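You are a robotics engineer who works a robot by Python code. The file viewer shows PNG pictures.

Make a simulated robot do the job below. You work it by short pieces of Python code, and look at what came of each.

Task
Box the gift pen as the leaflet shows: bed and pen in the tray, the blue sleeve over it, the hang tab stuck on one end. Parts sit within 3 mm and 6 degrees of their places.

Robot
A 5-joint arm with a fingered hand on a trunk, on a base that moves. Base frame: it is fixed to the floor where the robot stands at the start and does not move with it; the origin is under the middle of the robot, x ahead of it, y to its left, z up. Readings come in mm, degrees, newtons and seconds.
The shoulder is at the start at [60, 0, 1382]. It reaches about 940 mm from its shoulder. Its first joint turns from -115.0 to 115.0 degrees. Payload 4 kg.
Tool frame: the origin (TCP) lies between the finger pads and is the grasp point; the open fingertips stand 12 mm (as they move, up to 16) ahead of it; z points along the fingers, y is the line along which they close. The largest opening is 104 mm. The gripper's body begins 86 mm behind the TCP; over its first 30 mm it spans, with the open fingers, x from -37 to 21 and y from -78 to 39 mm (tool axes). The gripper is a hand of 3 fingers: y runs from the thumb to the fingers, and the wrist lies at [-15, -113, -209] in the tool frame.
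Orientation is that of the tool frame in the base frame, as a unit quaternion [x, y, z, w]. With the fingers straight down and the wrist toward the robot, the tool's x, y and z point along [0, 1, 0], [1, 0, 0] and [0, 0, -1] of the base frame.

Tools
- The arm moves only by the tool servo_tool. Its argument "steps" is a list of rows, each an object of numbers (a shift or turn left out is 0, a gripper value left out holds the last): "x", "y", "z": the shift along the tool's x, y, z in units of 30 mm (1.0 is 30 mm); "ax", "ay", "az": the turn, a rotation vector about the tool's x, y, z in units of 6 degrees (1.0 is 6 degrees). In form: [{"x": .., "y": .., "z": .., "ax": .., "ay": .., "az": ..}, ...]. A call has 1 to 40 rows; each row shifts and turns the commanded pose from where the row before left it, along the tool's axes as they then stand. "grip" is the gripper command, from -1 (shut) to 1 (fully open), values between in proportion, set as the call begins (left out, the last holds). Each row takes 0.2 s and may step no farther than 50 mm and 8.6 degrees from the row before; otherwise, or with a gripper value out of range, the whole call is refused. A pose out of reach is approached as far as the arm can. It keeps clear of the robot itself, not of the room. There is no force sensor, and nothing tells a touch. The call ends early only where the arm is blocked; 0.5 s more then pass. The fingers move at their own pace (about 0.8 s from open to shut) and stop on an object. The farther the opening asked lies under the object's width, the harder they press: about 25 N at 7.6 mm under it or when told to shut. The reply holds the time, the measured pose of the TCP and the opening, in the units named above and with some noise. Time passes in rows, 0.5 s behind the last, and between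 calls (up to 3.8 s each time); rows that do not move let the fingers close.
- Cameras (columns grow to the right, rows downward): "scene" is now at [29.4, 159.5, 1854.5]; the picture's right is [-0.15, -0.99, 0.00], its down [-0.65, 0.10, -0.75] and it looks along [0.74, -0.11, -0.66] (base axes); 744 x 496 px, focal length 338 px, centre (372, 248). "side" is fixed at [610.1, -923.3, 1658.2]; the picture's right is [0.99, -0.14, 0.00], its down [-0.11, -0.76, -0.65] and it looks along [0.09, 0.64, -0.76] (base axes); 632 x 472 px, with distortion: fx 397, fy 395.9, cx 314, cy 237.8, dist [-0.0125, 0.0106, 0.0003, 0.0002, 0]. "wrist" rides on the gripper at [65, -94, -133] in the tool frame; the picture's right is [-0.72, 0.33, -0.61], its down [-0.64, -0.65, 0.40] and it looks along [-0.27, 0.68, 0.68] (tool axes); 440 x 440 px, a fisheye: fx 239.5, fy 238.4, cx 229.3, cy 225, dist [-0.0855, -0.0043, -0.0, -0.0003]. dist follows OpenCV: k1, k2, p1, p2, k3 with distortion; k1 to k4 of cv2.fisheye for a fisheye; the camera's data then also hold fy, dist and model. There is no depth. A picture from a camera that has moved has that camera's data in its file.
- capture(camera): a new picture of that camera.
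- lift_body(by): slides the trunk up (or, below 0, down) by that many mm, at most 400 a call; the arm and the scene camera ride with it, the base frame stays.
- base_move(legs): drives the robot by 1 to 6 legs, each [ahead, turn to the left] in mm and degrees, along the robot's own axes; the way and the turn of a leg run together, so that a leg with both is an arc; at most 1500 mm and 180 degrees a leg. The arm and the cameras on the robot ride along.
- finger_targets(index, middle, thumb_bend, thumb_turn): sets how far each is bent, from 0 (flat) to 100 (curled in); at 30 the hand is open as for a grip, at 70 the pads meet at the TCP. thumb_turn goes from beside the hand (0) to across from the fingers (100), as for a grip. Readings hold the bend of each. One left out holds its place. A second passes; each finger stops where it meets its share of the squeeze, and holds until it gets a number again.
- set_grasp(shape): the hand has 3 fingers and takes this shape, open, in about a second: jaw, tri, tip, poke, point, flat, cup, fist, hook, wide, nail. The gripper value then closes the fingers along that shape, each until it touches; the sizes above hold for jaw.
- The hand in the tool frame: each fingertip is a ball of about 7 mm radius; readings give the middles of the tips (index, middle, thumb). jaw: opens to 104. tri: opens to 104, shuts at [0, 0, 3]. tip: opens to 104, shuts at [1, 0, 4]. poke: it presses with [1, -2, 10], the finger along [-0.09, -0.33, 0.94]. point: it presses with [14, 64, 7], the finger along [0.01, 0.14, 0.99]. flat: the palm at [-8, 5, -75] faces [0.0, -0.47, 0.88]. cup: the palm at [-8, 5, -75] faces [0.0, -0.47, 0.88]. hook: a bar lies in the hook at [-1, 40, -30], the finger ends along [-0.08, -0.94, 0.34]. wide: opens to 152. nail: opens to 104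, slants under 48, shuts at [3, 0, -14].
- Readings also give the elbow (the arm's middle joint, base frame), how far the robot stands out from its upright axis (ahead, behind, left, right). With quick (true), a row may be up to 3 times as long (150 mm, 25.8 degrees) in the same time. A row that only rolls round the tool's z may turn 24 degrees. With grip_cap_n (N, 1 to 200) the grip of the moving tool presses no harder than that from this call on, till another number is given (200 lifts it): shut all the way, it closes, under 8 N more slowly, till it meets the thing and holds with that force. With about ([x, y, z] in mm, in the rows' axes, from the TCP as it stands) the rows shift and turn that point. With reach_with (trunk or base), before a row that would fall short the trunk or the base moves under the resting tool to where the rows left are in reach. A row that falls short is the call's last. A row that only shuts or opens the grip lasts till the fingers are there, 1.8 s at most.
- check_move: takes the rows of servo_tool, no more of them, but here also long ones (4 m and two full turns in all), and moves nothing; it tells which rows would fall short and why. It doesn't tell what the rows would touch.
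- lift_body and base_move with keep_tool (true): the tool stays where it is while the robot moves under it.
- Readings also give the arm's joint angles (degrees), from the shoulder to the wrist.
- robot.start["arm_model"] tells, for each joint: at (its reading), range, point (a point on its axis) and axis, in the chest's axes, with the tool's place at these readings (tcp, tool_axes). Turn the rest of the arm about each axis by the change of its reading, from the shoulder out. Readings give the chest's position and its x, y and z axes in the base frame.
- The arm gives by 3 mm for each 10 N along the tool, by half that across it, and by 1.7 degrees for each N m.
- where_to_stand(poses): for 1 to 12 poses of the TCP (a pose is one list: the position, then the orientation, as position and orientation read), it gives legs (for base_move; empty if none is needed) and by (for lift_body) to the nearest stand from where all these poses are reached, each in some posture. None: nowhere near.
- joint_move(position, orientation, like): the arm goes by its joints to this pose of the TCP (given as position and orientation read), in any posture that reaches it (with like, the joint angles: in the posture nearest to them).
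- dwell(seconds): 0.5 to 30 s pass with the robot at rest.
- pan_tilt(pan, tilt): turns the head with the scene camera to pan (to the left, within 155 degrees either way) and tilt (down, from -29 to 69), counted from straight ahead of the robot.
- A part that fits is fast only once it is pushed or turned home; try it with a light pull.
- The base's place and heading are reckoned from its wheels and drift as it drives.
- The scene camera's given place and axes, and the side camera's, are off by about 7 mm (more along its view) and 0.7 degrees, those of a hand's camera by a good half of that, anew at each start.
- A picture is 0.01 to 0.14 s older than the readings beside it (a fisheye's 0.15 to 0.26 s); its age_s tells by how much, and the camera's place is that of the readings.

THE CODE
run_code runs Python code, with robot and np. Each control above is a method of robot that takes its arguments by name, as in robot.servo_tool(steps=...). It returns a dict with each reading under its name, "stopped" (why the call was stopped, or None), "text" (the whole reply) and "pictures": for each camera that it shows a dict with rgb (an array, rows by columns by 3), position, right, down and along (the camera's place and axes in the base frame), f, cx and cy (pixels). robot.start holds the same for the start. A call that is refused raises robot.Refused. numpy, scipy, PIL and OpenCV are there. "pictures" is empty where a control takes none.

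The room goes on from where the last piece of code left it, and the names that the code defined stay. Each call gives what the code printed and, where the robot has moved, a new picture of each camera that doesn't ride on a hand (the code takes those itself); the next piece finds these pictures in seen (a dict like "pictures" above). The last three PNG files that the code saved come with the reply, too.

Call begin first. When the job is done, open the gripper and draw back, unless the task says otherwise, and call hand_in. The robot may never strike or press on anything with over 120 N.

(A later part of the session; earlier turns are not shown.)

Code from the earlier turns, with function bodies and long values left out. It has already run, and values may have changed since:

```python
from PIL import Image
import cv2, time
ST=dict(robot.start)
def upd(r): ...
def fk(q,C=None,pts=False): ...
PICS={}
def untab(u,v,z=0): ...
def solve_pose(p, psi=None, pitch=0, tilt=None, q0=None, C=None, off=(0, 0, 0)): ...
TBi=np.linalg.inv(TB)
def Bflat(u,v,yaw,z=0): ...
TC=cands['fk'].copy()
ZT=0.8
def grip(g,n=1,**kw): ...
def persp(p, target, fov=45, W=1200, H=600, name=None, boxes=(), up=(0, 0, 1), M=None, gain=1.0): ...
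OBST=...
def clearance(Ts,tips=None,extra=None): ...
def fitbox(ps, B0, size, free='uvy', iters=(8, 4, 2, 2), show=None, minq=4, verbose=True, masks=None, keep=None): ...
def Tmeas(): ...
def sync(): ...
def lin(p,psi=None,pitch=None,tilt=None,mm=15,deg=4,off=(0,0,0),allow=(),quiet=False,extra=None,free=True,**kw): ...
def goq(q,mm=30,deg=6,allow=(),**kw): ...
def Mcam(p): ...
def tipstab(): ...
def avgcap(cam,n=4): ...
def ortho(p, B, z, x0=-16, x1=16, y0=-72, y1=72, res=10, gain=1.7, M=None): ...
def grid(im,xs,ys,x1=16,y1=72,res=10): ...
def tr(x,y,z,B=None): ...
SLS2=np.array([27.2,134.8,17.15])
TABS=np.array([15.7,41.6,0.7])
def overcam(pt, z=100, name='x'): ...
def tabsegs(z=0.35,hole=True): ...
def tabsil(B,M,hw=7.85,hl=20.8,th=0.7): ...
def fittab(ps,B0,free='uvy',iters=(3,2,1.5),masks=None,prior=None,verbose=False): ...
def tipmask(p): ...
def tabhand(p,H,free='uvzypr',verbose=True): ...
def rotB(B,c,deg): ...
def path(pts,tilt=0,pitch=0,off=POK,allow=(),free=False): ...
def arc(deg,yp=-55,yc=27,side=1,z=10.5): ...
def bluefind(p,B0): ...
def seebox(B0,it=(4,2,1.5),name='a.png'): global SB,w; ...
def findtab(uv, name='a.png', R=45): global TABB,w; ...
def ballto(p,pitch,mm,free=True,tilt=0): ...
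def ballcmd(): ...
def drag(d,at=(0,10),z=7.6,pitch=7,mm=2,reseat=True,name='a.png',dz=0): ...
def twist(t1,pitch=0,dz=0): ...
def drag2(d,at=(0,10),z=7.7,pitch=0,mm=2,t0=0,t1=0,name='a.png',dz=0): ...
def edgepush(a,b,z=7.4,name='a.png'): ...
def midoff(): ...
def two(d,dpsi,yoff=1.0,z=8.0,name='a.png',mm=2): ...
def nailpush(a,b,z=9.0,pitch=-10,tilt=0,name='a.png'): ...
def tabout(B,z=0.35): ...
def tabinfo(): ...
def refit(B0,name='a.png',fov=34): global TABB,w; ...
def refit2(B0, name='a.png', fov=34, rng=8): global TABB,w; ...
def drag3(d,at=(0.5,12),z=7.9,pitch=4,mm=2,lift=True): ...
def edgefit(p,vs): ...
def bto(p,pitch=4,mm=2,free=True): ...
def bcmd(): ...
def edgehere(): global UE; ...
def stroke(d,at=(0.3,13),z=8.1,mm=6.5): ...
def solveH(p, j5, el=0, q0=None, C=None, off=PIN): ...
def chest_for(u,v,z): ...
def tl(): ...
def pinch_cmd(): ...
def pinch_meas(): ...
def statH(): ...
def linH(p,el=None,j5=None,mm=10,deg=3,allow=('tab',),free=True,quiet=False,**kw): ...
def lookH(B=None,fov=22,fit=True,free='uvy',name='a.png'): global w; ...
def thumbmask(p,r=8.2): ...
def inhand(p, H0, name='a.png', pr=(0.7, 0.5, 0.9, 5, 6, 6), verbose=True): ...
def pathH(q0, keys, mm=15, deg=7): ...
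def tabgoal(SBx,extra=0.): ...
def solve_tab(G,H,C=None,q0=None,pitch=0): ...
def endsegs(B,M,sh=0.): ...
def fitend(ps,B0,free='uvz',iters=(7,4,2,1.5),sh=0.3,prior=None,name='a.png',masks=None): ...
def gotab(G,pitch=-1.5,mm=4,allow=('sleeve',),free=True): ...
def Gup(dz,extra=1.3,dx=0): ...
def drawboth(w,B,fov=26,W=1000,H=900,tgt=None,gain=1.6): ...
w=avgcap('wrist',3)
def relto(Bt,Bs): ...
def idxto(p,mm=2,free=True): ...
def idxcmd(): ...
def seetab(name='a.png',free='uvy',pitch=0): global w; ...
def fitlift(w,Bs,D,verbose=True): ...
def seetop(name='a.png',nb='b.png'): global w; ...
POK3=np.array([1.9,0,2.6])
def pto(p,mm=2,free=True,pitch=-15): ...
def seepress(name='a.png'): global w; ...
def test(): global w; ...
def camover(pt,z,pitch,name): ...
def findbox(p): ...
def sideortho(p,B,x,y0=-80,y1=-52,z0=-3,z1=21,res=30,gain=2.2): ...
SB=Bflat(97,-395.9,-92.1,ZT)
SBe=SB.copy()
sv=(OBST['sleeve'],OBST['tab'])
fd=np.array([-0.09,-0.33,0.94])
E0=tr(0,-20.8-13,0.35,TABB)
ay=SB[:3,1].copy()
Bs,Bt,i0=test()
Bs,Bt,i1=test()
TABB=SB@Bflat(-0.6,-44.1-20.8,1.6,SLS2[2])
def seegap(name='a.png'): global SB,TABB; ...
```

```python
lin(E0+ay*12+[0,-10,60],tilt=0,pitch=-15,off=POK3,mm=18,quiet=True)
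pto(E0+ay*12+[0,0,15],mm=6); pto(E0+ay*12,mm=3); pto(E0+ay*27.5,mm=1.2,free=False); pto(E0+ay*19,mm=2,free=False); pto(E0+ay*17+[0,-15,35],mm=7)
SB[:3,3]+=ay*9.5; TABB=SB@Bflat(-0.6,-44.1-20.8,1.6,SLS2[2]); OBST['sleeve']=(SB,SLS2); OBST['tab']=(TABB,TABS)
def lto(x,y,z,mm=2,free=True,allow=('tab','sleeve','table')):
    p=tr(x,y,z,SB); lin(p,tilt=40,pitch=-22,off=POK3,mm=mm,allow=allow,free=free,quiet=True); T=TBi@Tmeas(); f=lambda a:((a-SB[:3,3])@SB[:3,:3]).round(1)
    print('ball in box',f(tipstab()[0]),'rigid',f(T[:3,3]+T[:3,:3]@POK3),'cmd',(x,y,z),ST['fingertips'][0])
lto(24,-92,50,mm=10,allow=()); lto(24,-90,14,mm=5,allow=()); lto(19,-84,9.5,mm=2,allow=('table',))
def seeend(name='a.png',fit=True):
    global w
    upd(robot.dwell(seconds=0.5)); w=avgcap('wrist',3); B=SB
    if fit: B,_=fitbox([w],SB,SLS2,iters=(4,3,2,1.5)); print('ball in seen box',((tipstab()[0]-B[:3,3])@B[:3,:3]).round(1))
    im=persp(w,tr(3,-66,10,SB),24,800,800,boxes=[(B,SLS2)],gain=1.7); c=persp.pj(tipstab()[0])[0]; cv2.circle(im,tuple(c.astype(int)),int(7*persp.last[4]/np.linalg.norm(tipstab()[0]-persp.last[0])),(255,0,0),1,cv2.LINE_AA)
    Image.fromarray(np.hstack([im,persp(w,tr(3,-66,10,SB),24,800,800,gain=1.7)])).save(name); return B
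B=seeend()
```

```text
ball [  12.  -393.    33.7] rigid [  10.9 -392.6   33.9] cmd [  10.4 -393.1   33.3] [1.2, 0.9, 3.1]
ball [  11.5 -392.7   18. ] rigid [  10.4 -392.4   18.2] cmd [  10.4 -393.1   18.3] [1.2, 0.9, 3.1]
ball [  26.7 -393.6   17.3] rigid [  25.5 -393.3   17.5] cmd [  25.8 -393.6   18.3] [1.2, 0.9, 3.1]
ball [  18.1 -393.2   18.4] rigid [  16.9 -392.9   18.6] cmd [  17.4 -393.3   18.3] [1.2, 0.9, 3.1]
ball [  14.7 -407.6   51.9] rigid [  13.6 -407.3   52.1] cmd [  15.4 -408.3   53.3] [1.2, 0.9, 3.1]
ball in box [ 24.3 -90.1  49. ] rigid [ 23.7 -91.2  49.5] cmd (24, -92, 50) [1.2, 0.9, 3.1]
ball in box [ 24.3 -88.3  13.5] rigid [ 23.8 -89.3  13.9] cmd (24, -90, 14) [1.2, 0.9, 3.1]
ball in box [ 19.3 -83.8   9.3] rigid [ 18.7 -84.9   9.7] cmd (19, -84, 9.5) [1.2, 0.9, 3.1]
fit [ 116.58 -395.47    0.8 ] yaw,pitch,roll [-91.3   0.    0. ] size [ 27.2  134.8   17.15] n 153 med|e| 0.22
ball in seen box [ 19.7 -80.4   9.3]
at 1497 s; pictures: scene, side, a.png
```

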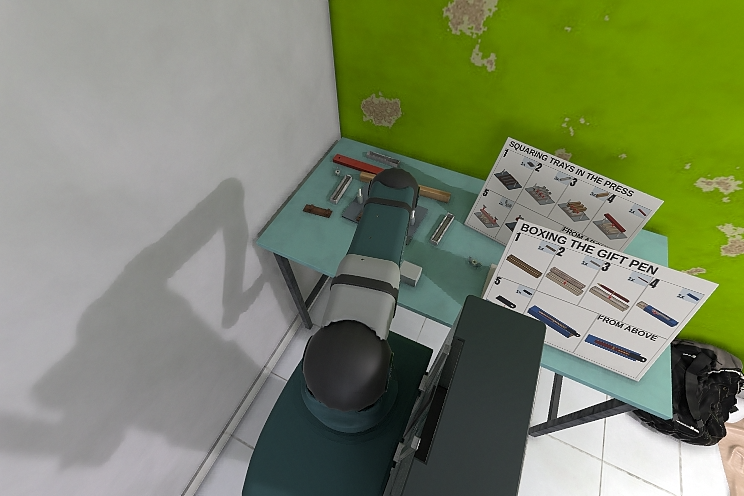

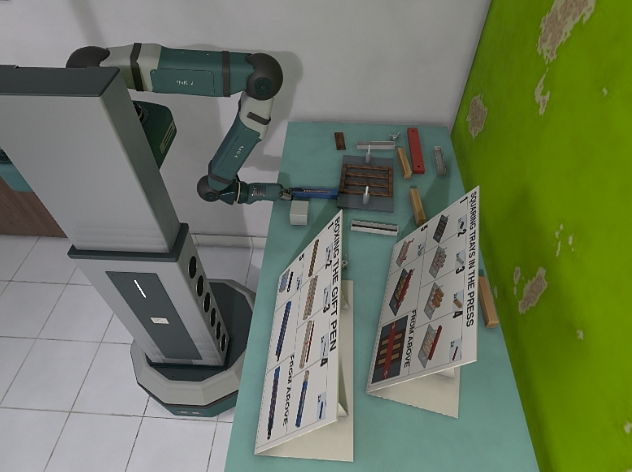

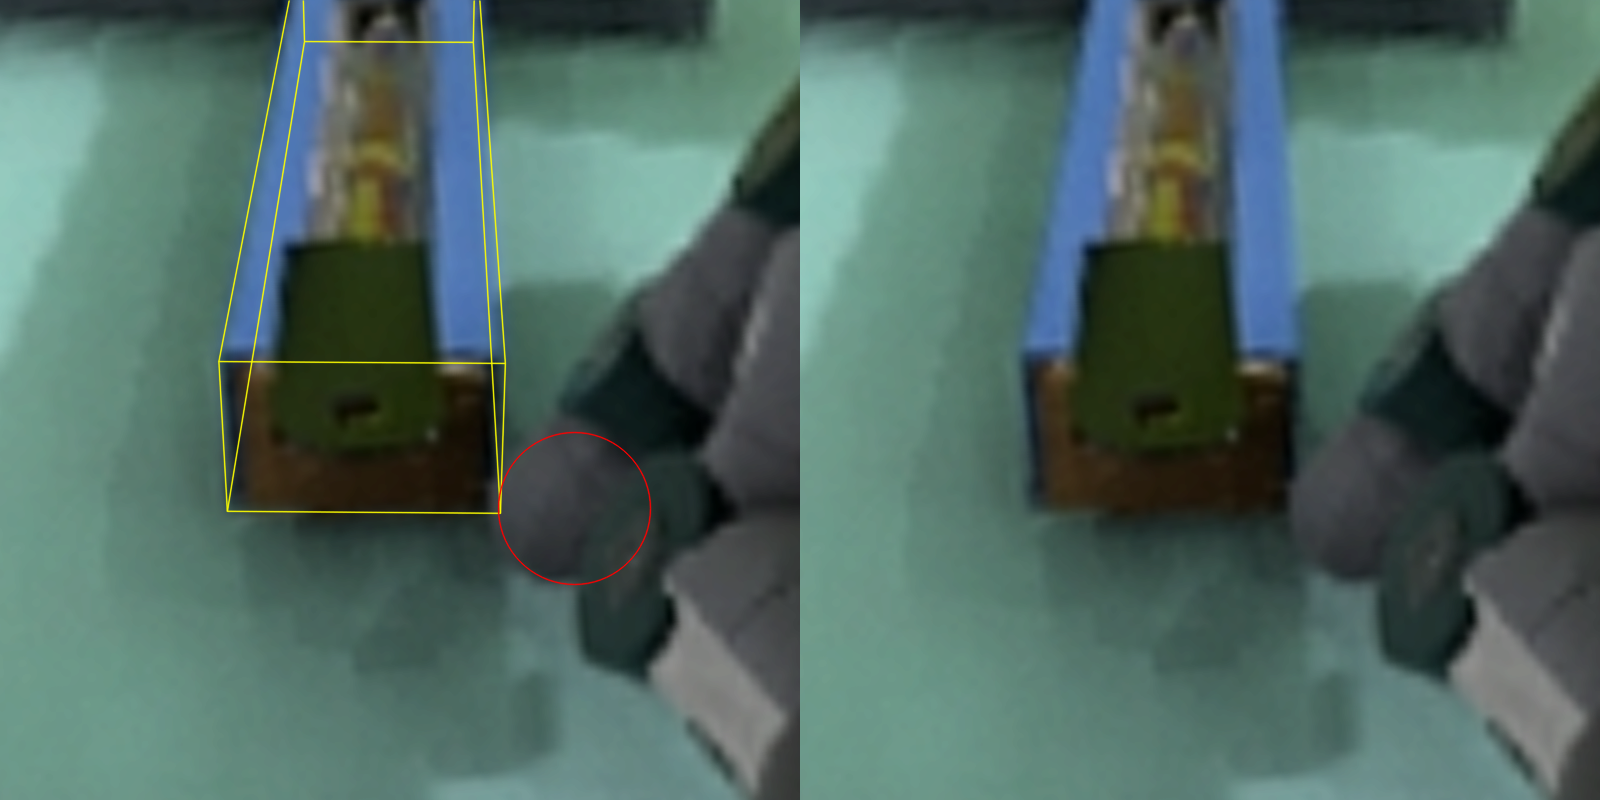

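```python
for z in (8,7,6,5,4.2):
    lto(19,-86,z,mm=1,free=False)
lto(19,-86,8,mm=1,free=False)
```

```text
ball in box [ 20.2 -84.9   7.4] rigid [ 19.6 -85.9   7.8] cmd (19, -86, 8) [1.2, 0.9, 3.1]
ball in box [ 19.5 -84.3   6.4] rigid [ 18.9 -85.3   6.8] cmd (19, -86, 7) [1.2, 0.9, 3.1]
ball in box [ 19.8 -85.    5.4] rigid [ 19.2 -86.1   5.8] cmd (19, -86, 6) [1.2, 0.9, 3.1]
ball in box [ 18.6 -86.    6.8] rigid [ 19.5 -85.3   5.7] cmd (19, -86, 5) [3.3, -0.5, 1.9]
ball in box [ 19.6 -86.    5.3] rigid [ 19.5 -86.    5.9] cmd (19, -86, 4.2) [1.5, -0.2, 3.0]
ball in box [ 18.9 -84.2   8.9] rigid [ 19.2 -85.2   8.5] cmd (19, -86, 8) [2.4, 1.0, 3.0]
at 1503 s; pictures: scene, side
```

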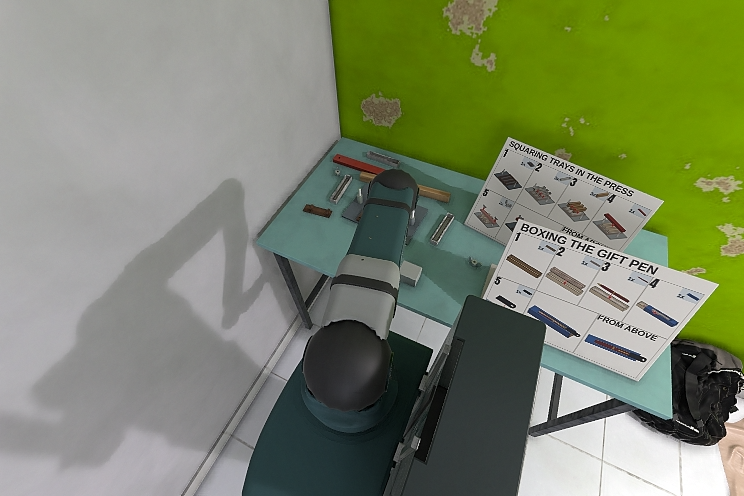

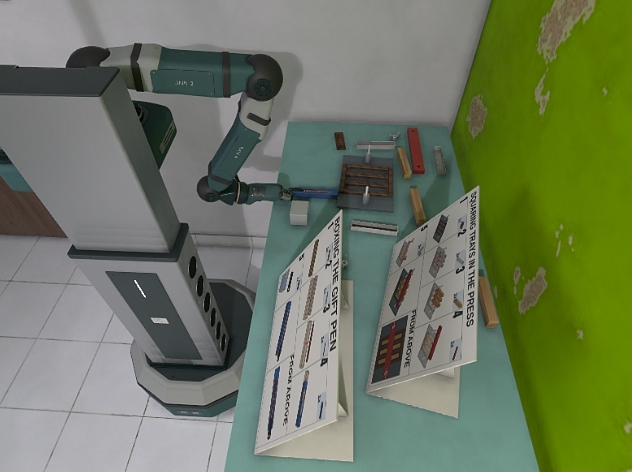

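```python
SB[2,3]=-0.7; SB=seeend(); print(SB[:3,3]); OBST['sleeve']=(SB,SLS2); OBST['tab']=(SB@Bflat(-0.6,-44.1-20.8,1.6,SLS2[2]),TABS)
lto(15,-82,8.2,mm=1.5,free=False); lto(12.2,-80,8.2,mm=1,free=False); B=seeend()
```

```text
fit [ 120.84 -396.14   -0.7 ] yaw,pitch,roll [-91.3   0.    0. ] size [ 27.2  134.8   17.15] n 147 med|e| 0.16
ball in seen box [ 18.7 -85.9  10.1]
[ 120.84 -396.14   -0.7 ]
ball in box [ 15.2 -81.4   8.9] rigid [ 15.5 -81.7   8.7] cmd (15, -82, 8.2) [2.2, 0.2, 2.7]
ball in box [ 11.7 -79.5   8. ] rigid [ 11.9 -79.7   7.9] cmd (12.2, -80, 8.2) [2.2, 0.2, 2.7]
fit [ 119.59 -395.62   -0.7 ] yaw,pitch,roll [-91.33   0.     0.  ] size [ 27.2  134.8   17.15] n 146 med|e| 0.11
ball in seen box [ 12.1 -78.3   8.1]
at 1506 s; pictures: scene, side, a.png
```

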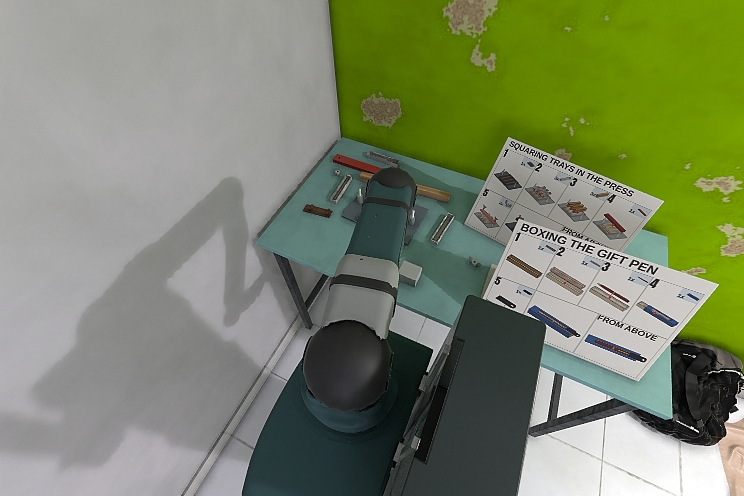

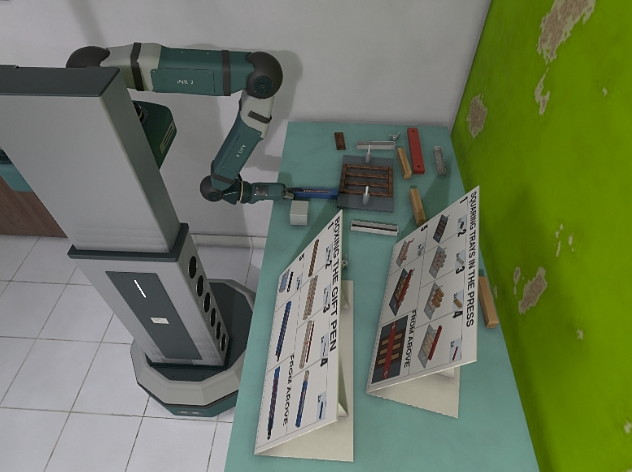

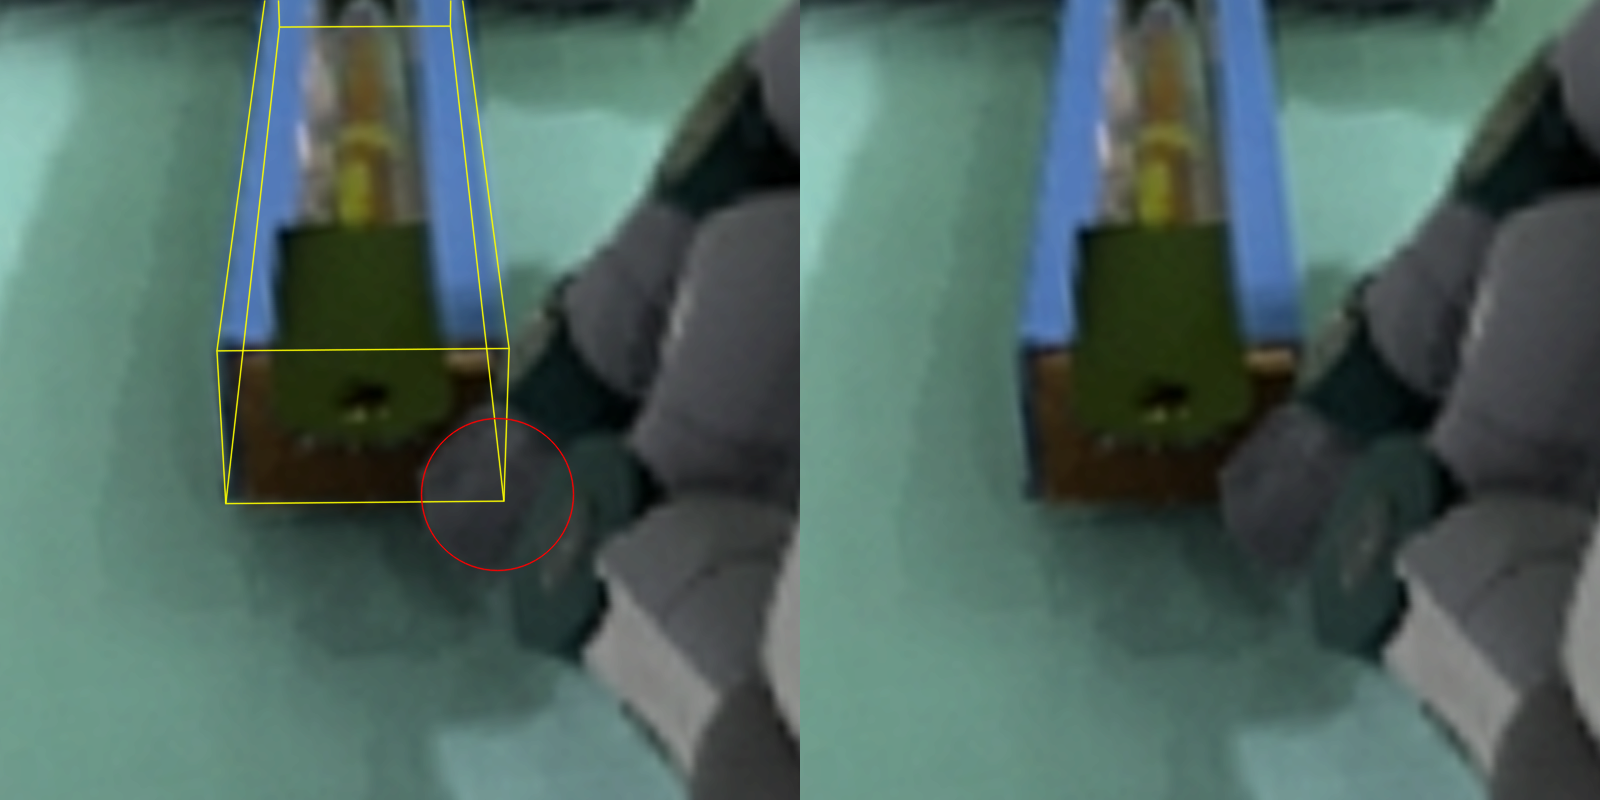

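```python
lto(11.8,-74.5,8.2,mm=0.8,free=False); B=seeend('b.png')
lto(11.8,-72,8.2,mm=0.6,free=False); B=seeend('a.png')
```

```text
ball in box [ 10.6 -73.9   8.9] rigid [ 10.8 -74.2   8.7] cmd (11.8, -74.5, 8.2) [2.2, 0.2, 2.7]
fit [ 124.12 -395.67   -0.7 ] yaw,pitch,roll [-91.16   0.     0.  ] size [ 27.2  134.8   17.15] n 148 med|e| 0.18
ball in seen box [ 10.9 -77.2   8.8]
ball in box [ 11.1 -73.2   9.2] rigid [ 11.7 -71.9   8.9] cmd (11.8, -72, 8.2) [2.5, -1.2, 2.1]
fit [ 125.08 -396.99   -0.7 ] yaw,pitch,roll [-90.76   0.     0.  ] size [ 27.2  134.8   17.15] n 144 med|e| 0.17
ball in seen box [  9.4 -77.    8.9]
at 1511 s; pictures: scene, side, b.png, a.png
```

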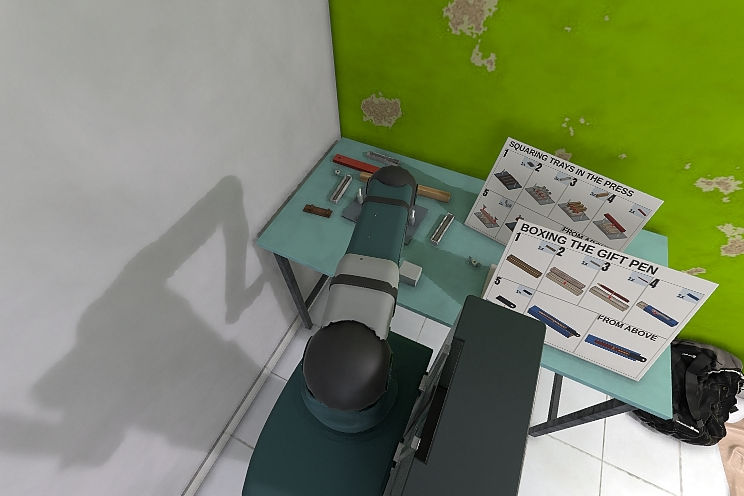

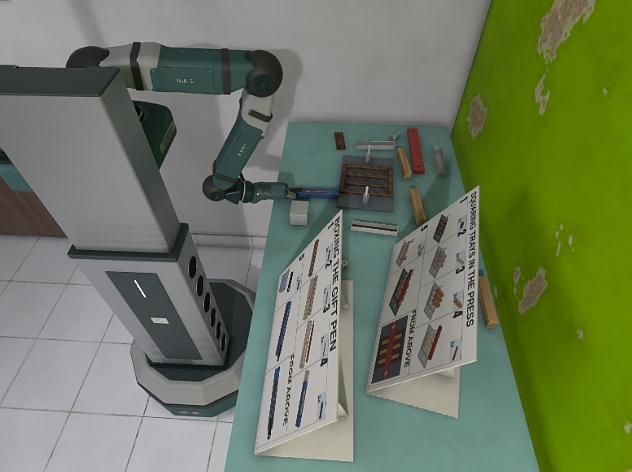

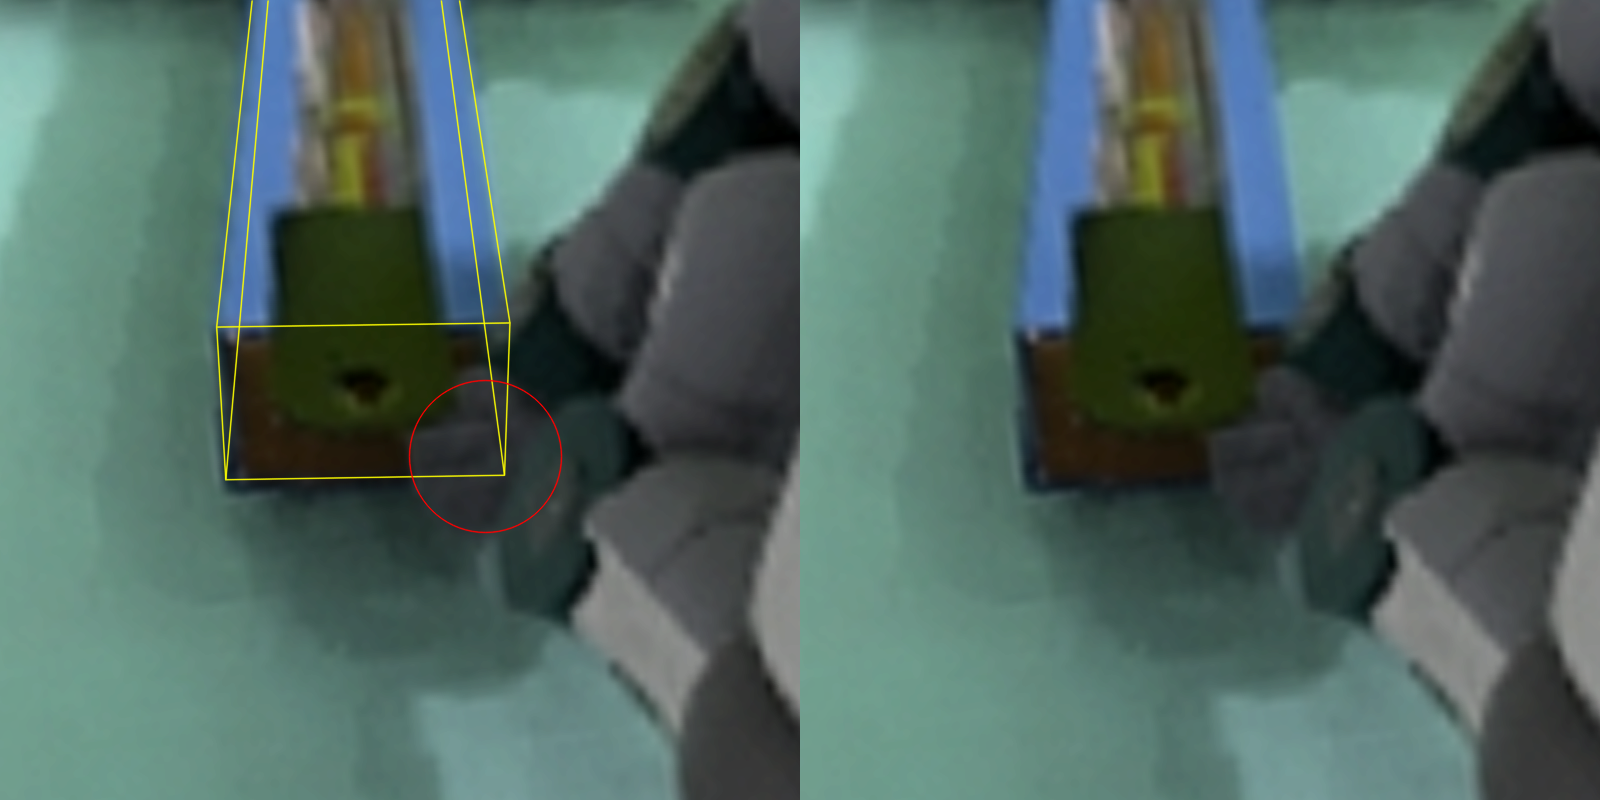

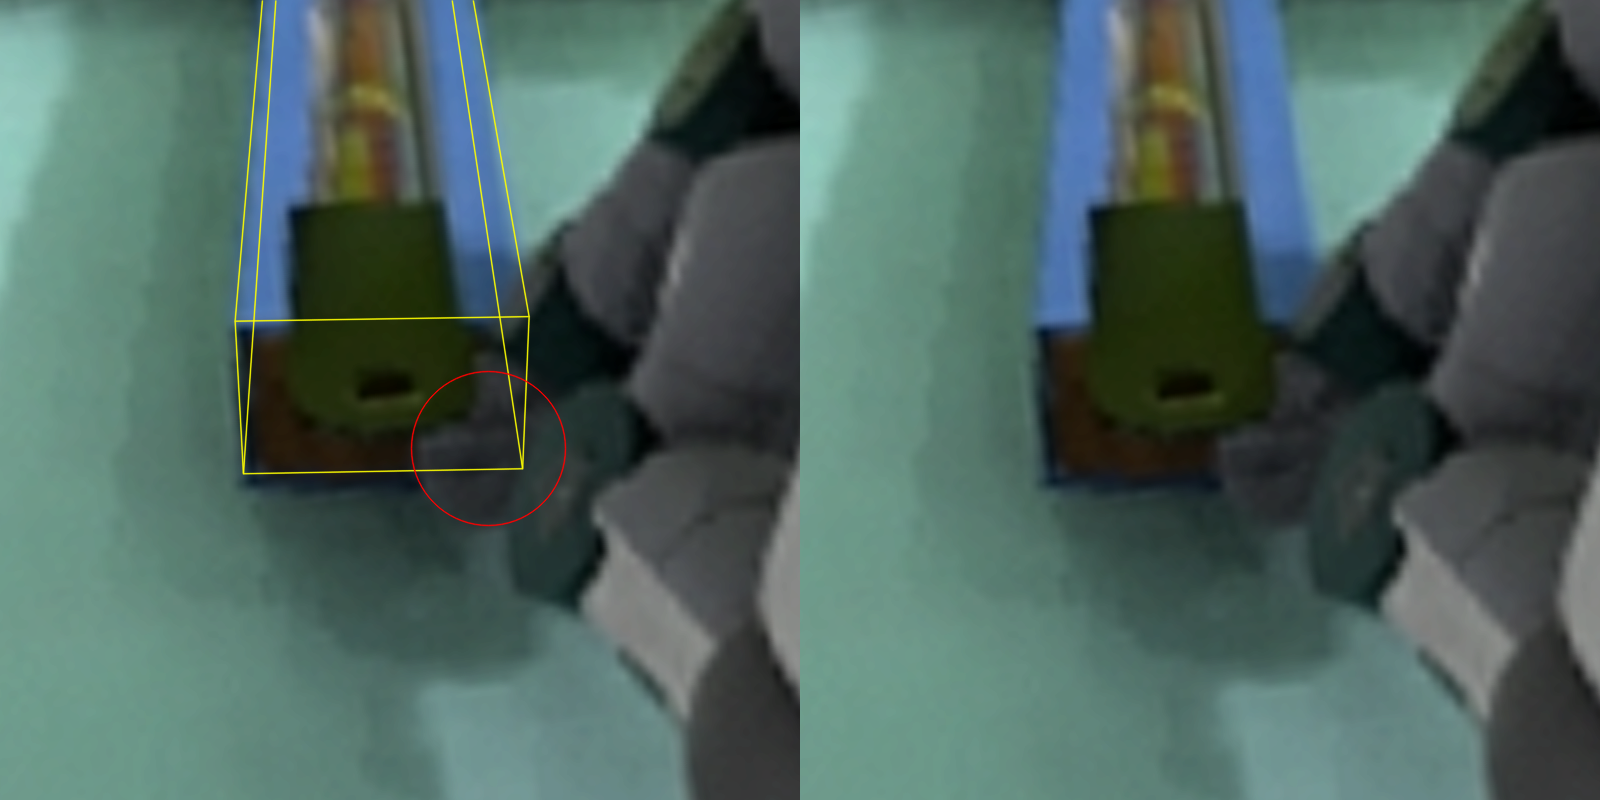

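```python
lto(13.5,-78,8.2,mm=1.2,free=False); lto(21,-85,9,mm=2,free=False); lto(28,-90,45,mm=6,allow=('table',))
SB=Bflat(123.3,-397,-90.7,ZT); TABB=SB@Bflat(-0.6,-44.1-20.8,1.6,SLS2[2]); OBST['sleeve']=(SB,SLS2); OBST['tab']=(TABB,TABS)
lin([45,-425,85],tilt=0,pitch=0,mm=15,quiet=True)
wn=camover(tr(0,-67.4,0,SB),68,18,'z5'); Bn,_=fitbox([wn],SB,SLS2,iters=(5,3,2,1.5)); print('cam in box',(np.linalg.inv(Bn)@Mcam(wn))[:3,3])
Bt=fittab([wn],Bn@Bflat(-0.6,-44.1-20.8,1.6,SLS2[2]),'uvy'); relto(Bt,Bn)
Image.fromarray(ortho(wn,Bn,SLS2[2],-18,18,-90,-35,res=24,gain=1.9)).save('a.png')
SB=Bn; wm=camover(tr(0,0,0,SB),95,24,'z6'); Bm,_=fitbox([wm],SB,SLS2,iters=(4,2,1.5)); print('cam in box',(np.linalg.inv(Bm)@Mcam(wm))[:3,3])
Image.fromarray(np.vstack([grid(ortho(p,B,SLS2[2],-20,20,-95,80,res=10,gain=1.8),[0],[-67.4,-45.1,0,45.1,67.4],x1=20,y1=80) for p,B in((wn,Bn),(wm,Bm))])).save('b.png')
```

```text
ball in box [ 12.  -77.8   8.3] rigid [ 12.6 -78.4   8.4] cmd (13.5, -78, 8.2) [2.3, 0.3, 3.2]
ball in box [ 18.8 -84.   10.6] rigid [ 19.6 -85.6   9.8] cmd (21, -85, 9) [3.0, 1.4, 3.2]
ball in box [ 26.  -89.2  45.4] rigid [ 26.8 -90.7  44.7] cmd (28, -90, 45) [3.0, 1.4, 3.2]
t 1521.0 tcp [ 113.28 -454.15   68.37] ang [ 8.26 18.14 -0.03] | cmd [ 113.21 -455.15   68.07] q [ 82.2  50.6 115.6  -5.1  -0.1] gap 0.1
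fit [ 121.5  -396.54    0.8 ] yaw,pitch,roll [-90.54   0.     0.  ] size [ 27.2  134.8   17.15] n 145 med|e| 0.07
cam in box [ -0.78 -66.01 216.22]
tab in sleeve: x -0.6, square end y -44.3, yaw 1.7
t 1522.5 tcp [ 162.28 -457.09   95.92] ang [ 6.65 23.9   0.12] | cmd [ 161.86 -458.55   95.18] q [ 83.4  51.3 102.5  13.1   0.4] gap 0.1
fit [ 121.9  -396.44    0.8 ] yaw,pitch,roll [-90.48   0.     0.  ] size [ 27.2  134.8   17.15] n 145 med|e| 0.05
cam in box [ -1.55  -0.45 247.72]
at 1523 s; pictures: scene, side, a.png, b.png
```

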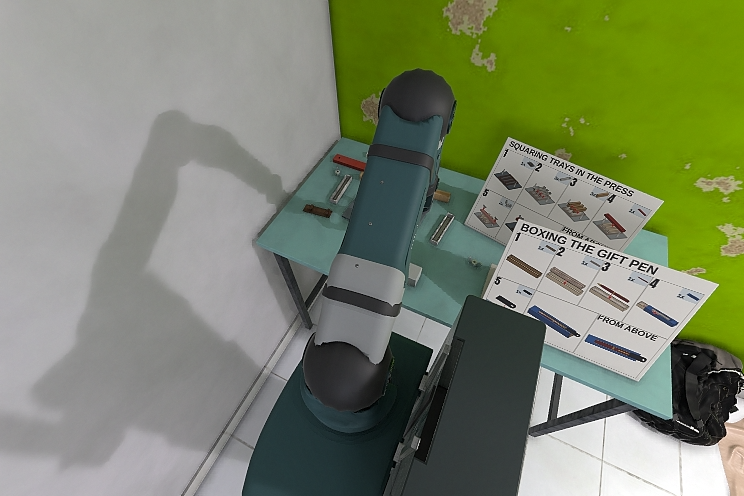

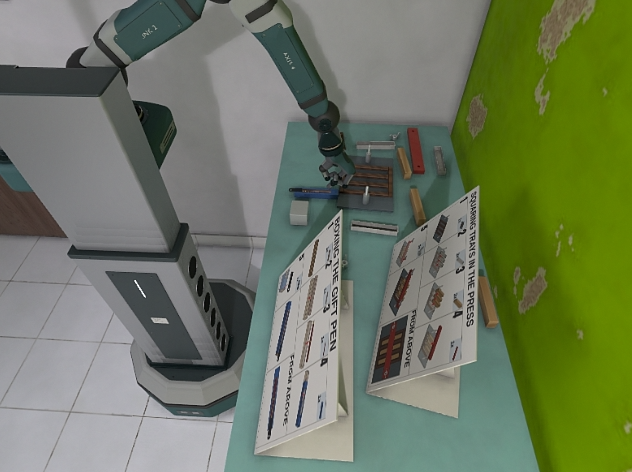

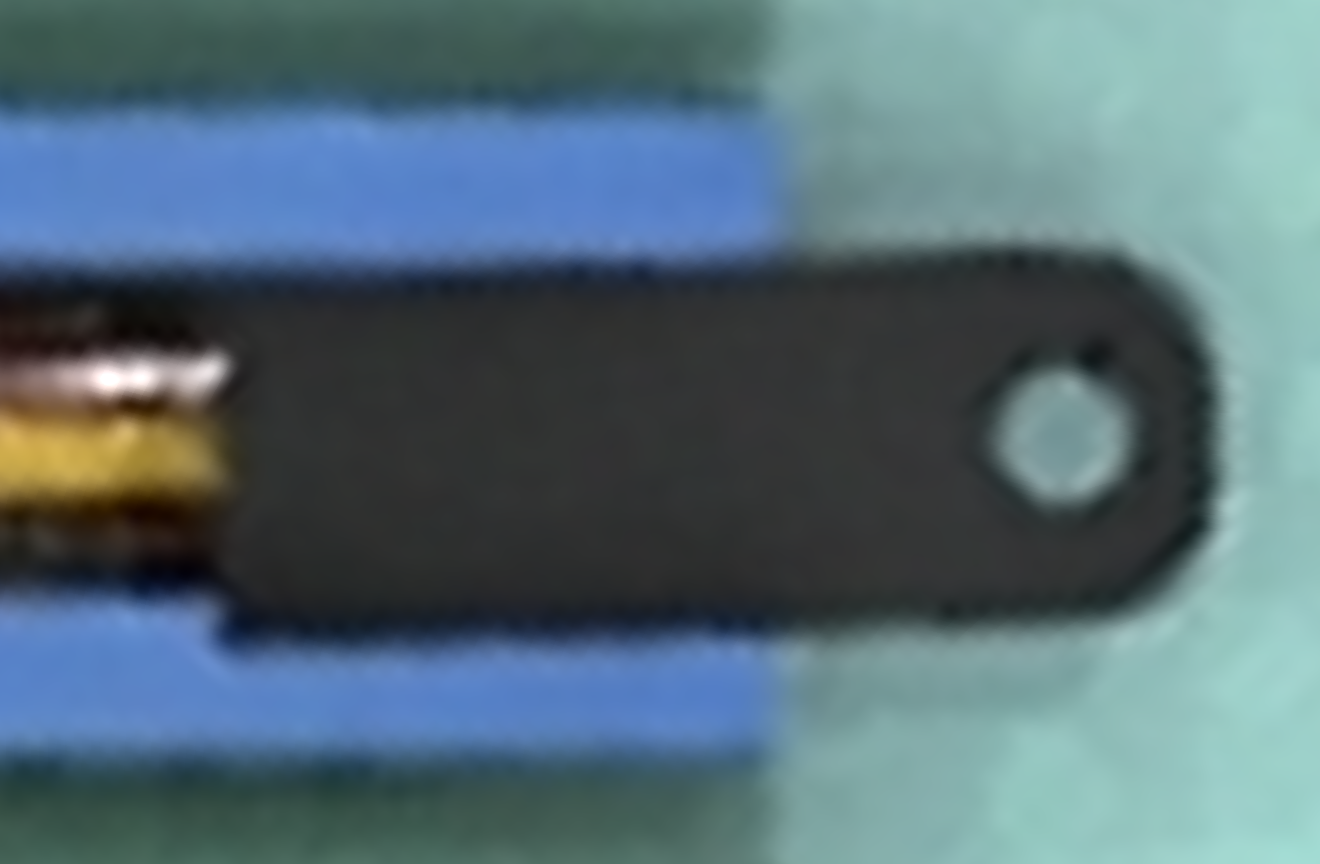

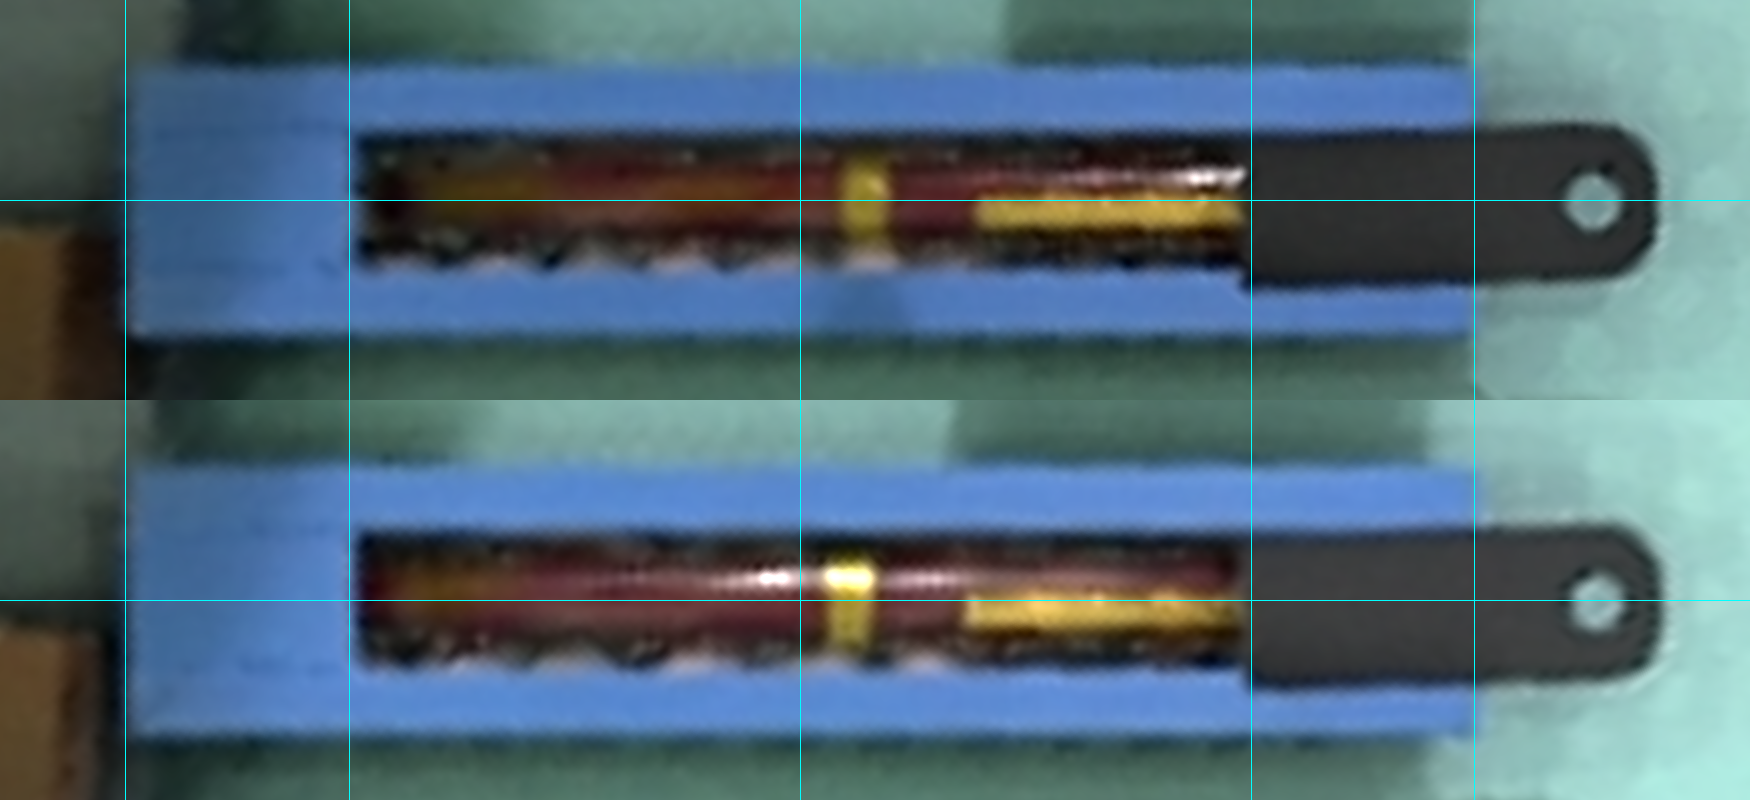

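```python
p=PICS['leaf2']; K=np.array([[239.5,0,229.3],[0,238.4,225],[0,0,1.]]); Dk=np.array([-0.0855,-0.0043,0,-0.0003])
d=cv2.fisheye.undistortPoints(np.array([[[140.,202.]]]),K,Dk)[0,0]; z=np.r_[d,1]; z/=np.linalg.norm(z); x=np.cross([-.42,.9,0],z); x/=np.linalg.norm(x); y=np.cross(z,x); Rv=np.array([x,y,z])
Kn=np.array([[2300,0,850],[0,2300,250],[0,0,1.]]); m1,m2=cv2.fisheye.initUndistortRectifyMap(K,Dk,Rv,Kn,(1700,500),cv2.CV_32FC1)
LF=cv2.remap(p['rgb'],m1,m2,cv2.INTER_CUBIC); Image.fromarray(np.clip(LF*1.6,0,255).astype(np.uint8)).save('a.png')
```

```text
at 1523 s; pictures: a.png
```

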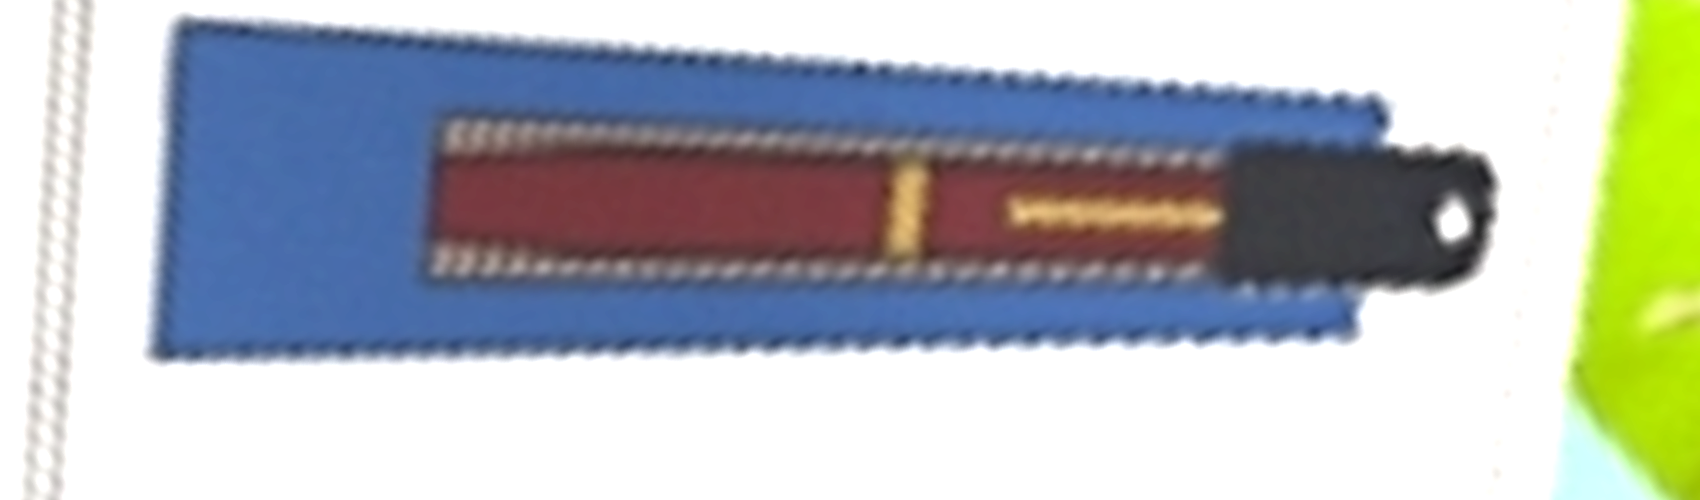

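```python
src=np.float32([[180,22],[1386,101],[1355,334],[156,356]]); dst=np.float32([[126,64],[1474,64],[1474,336],[126,336]])
Lw=cv2.warpPerspective(np.clip(LF*1.4,0,255).astype(np.uint8),cv2.getPerspectiveTransform(src,dst),(1750,400),flags=cv2.INTER_CUBIC)
Bm2=Bm.copy(); Bm2[:3,3]-=Bm[:3,1]*0.3
me=ortho(wm,Bm2,SLS2[2],-20,20,-95,80,res=10,gain=1.8)
Image.fromarray(np.vstack([grid(i,[0],[-67.4,-45.1,0,45.1,67.4,-86.7],x1=20,y1=80) for i in (Lw,me)])).save('a.png')
```

```text
at 1523 s; pictures: a.png
```

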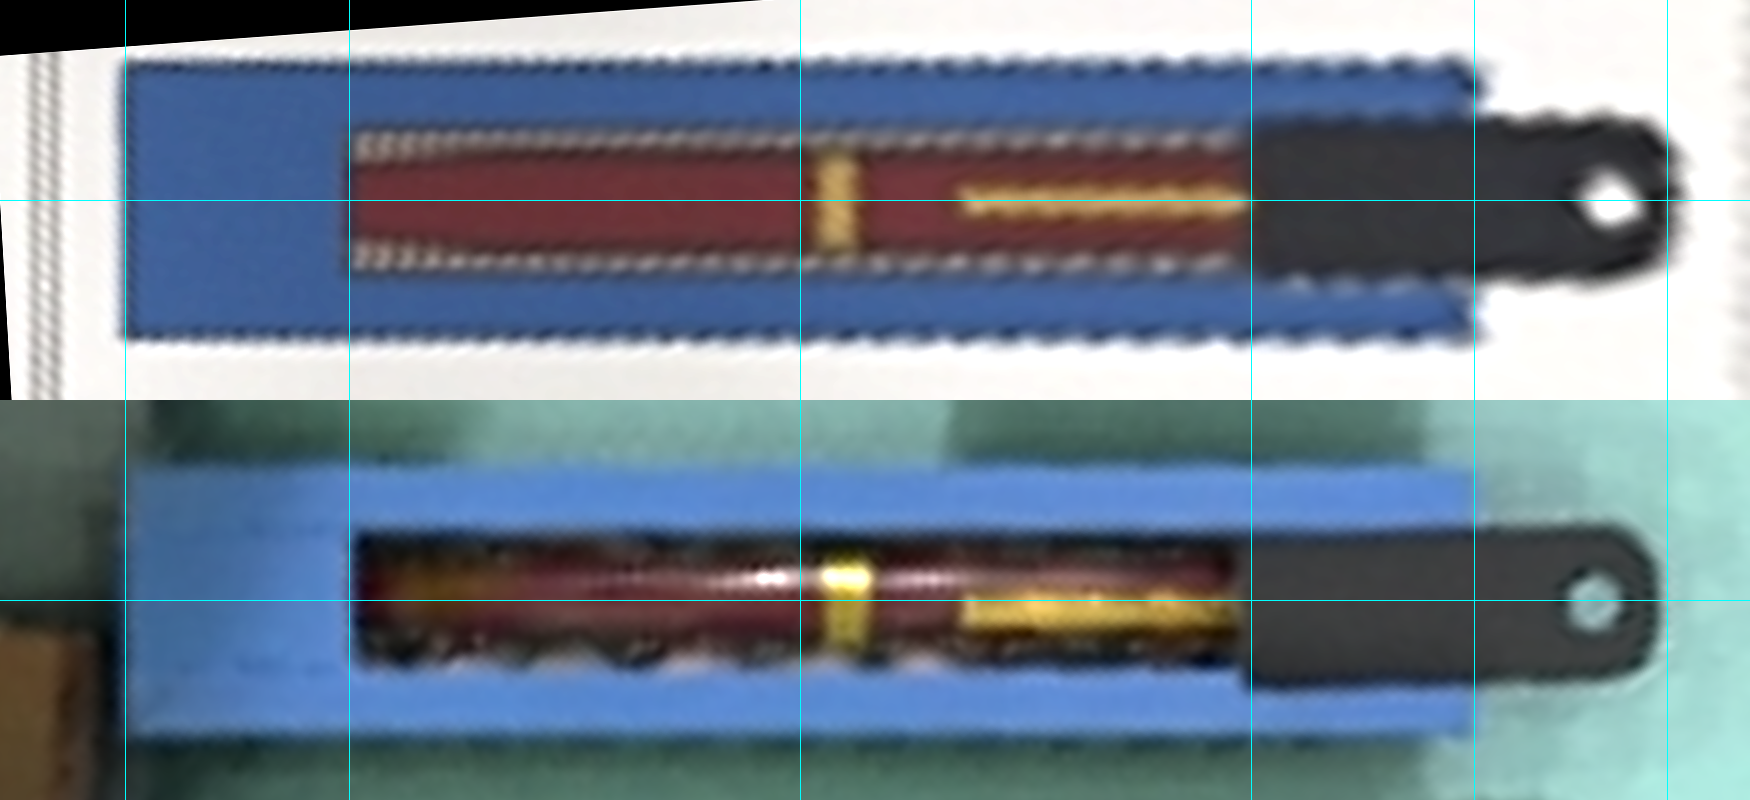

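```python
lin([110,-470,170],tilt=0,pitch=8,mm=20,quiet=True)
upd(robot.lift_body(by=190)); sync()
goq([85.7,29.4,144.5,-30.9,0],mm=30)
upd(robot.set_grasp(shape='jaw')); grip(1,2,grip_cap_n=200)
goq([40,29.4,144.5,-30.9,0],mm=30)
upd(robot.dwell(seconds=3))
s=avgcap('side',2); s0=robot.start['pictures']['side']['rgb']
cr=lambda a:cv2.resize(a[105:330,240:510],None,fx=3.4,fy=3.4,interpolation=cv2.INTER_CUBIC)
Image.fromarray(np.hstack([cr(s0),cr(s['rgb'])])).save('a.png')
```

```text
t 1528.4 tcp [  54.01 -485.68  358.46] ang [ 4.86  0.11 -0.  ] | cmd [  54.01 -485.68  358.46] q [ 85.5  29.4 144.5 -30.8   0. ] gap 0.1
gap 102.6 bend [33.0, 30.0, 30.0, 97.0] tips [[6.3, 53.6, 3.8], [-11.1, 59.1, 3.9], [-0.3, -58.6, 1.6]] 
t 1533.2 tcp [ -95.57 -227.49  358.85] ang [50.37 -0.39 -0.02] | cmd [ -95.57 -227.49  358.85] q [ 40.1  29.4 145.  -31.8  -0.1] gap 102.6
at 1536 s; pictures: scene, side, a.png
```

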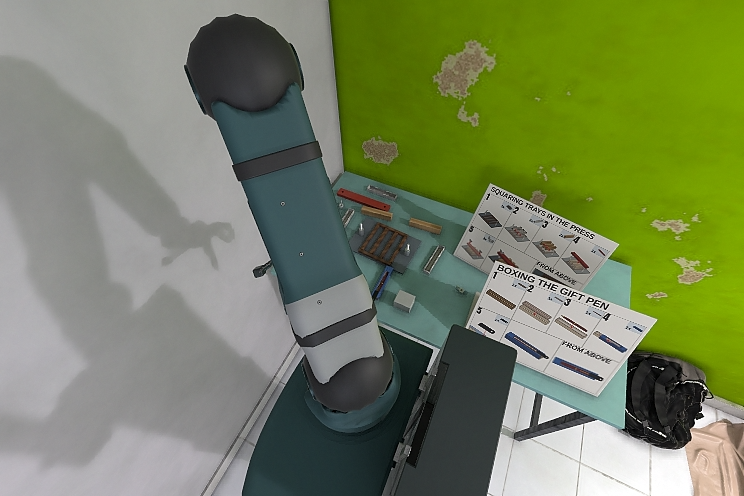

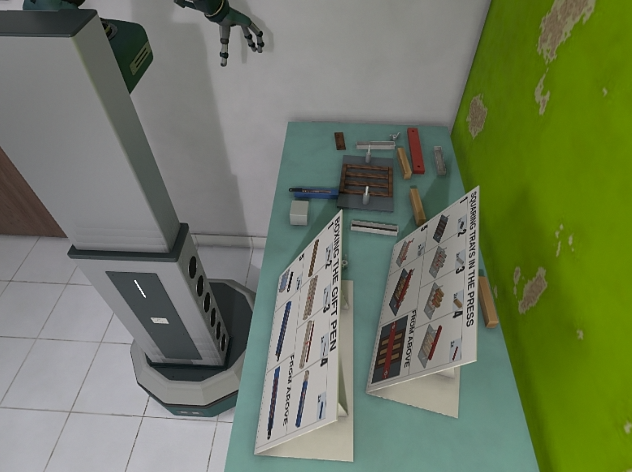

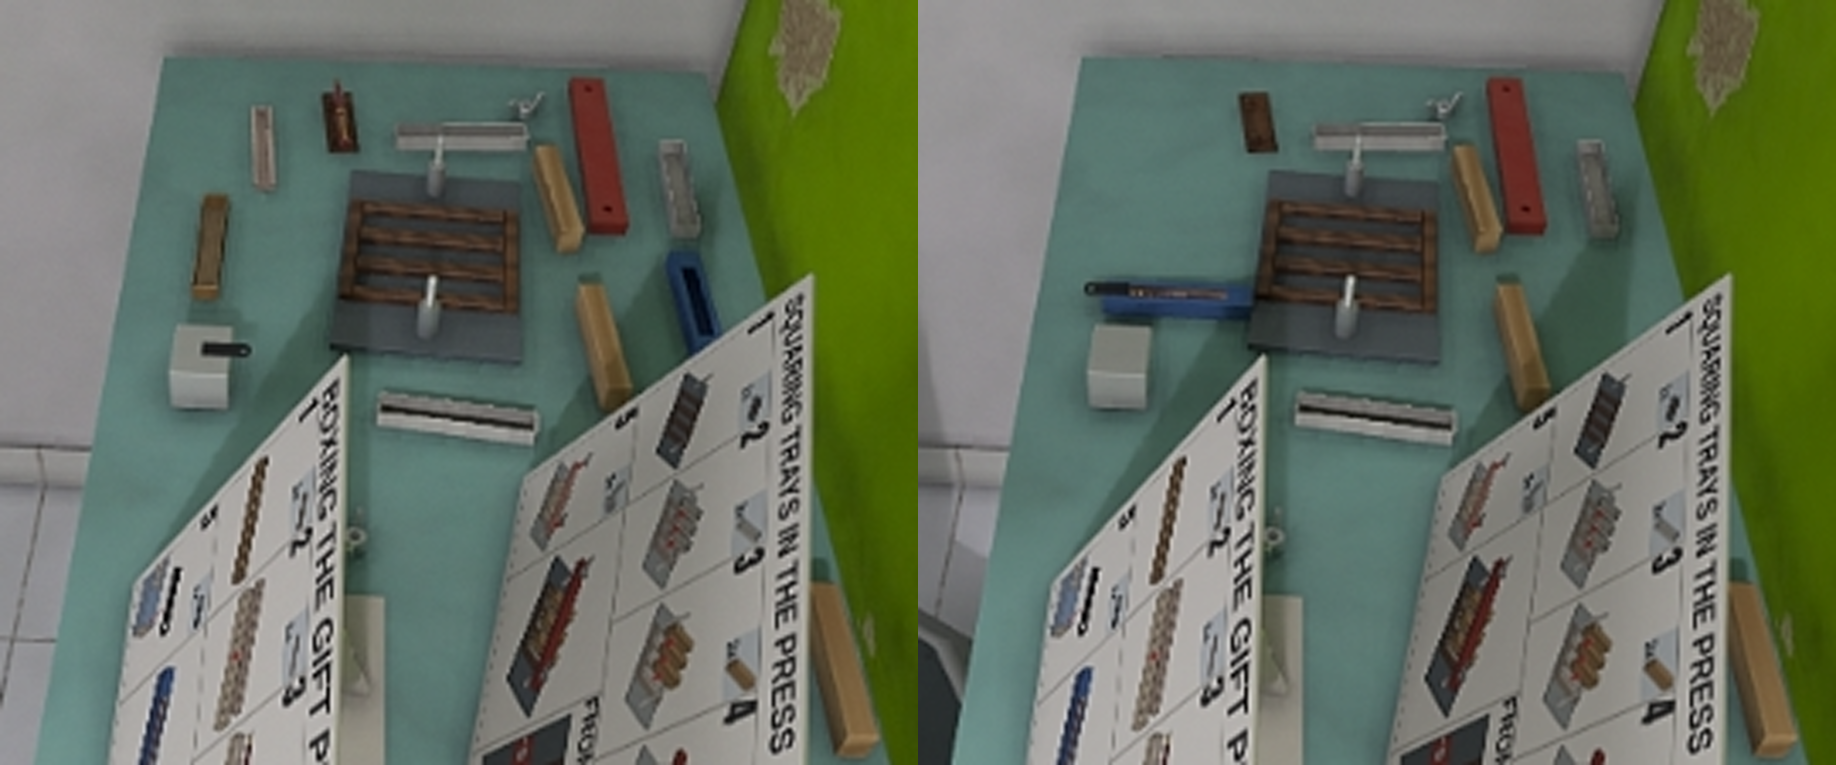

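Request:
hand_in()

```text
Handed in.
```

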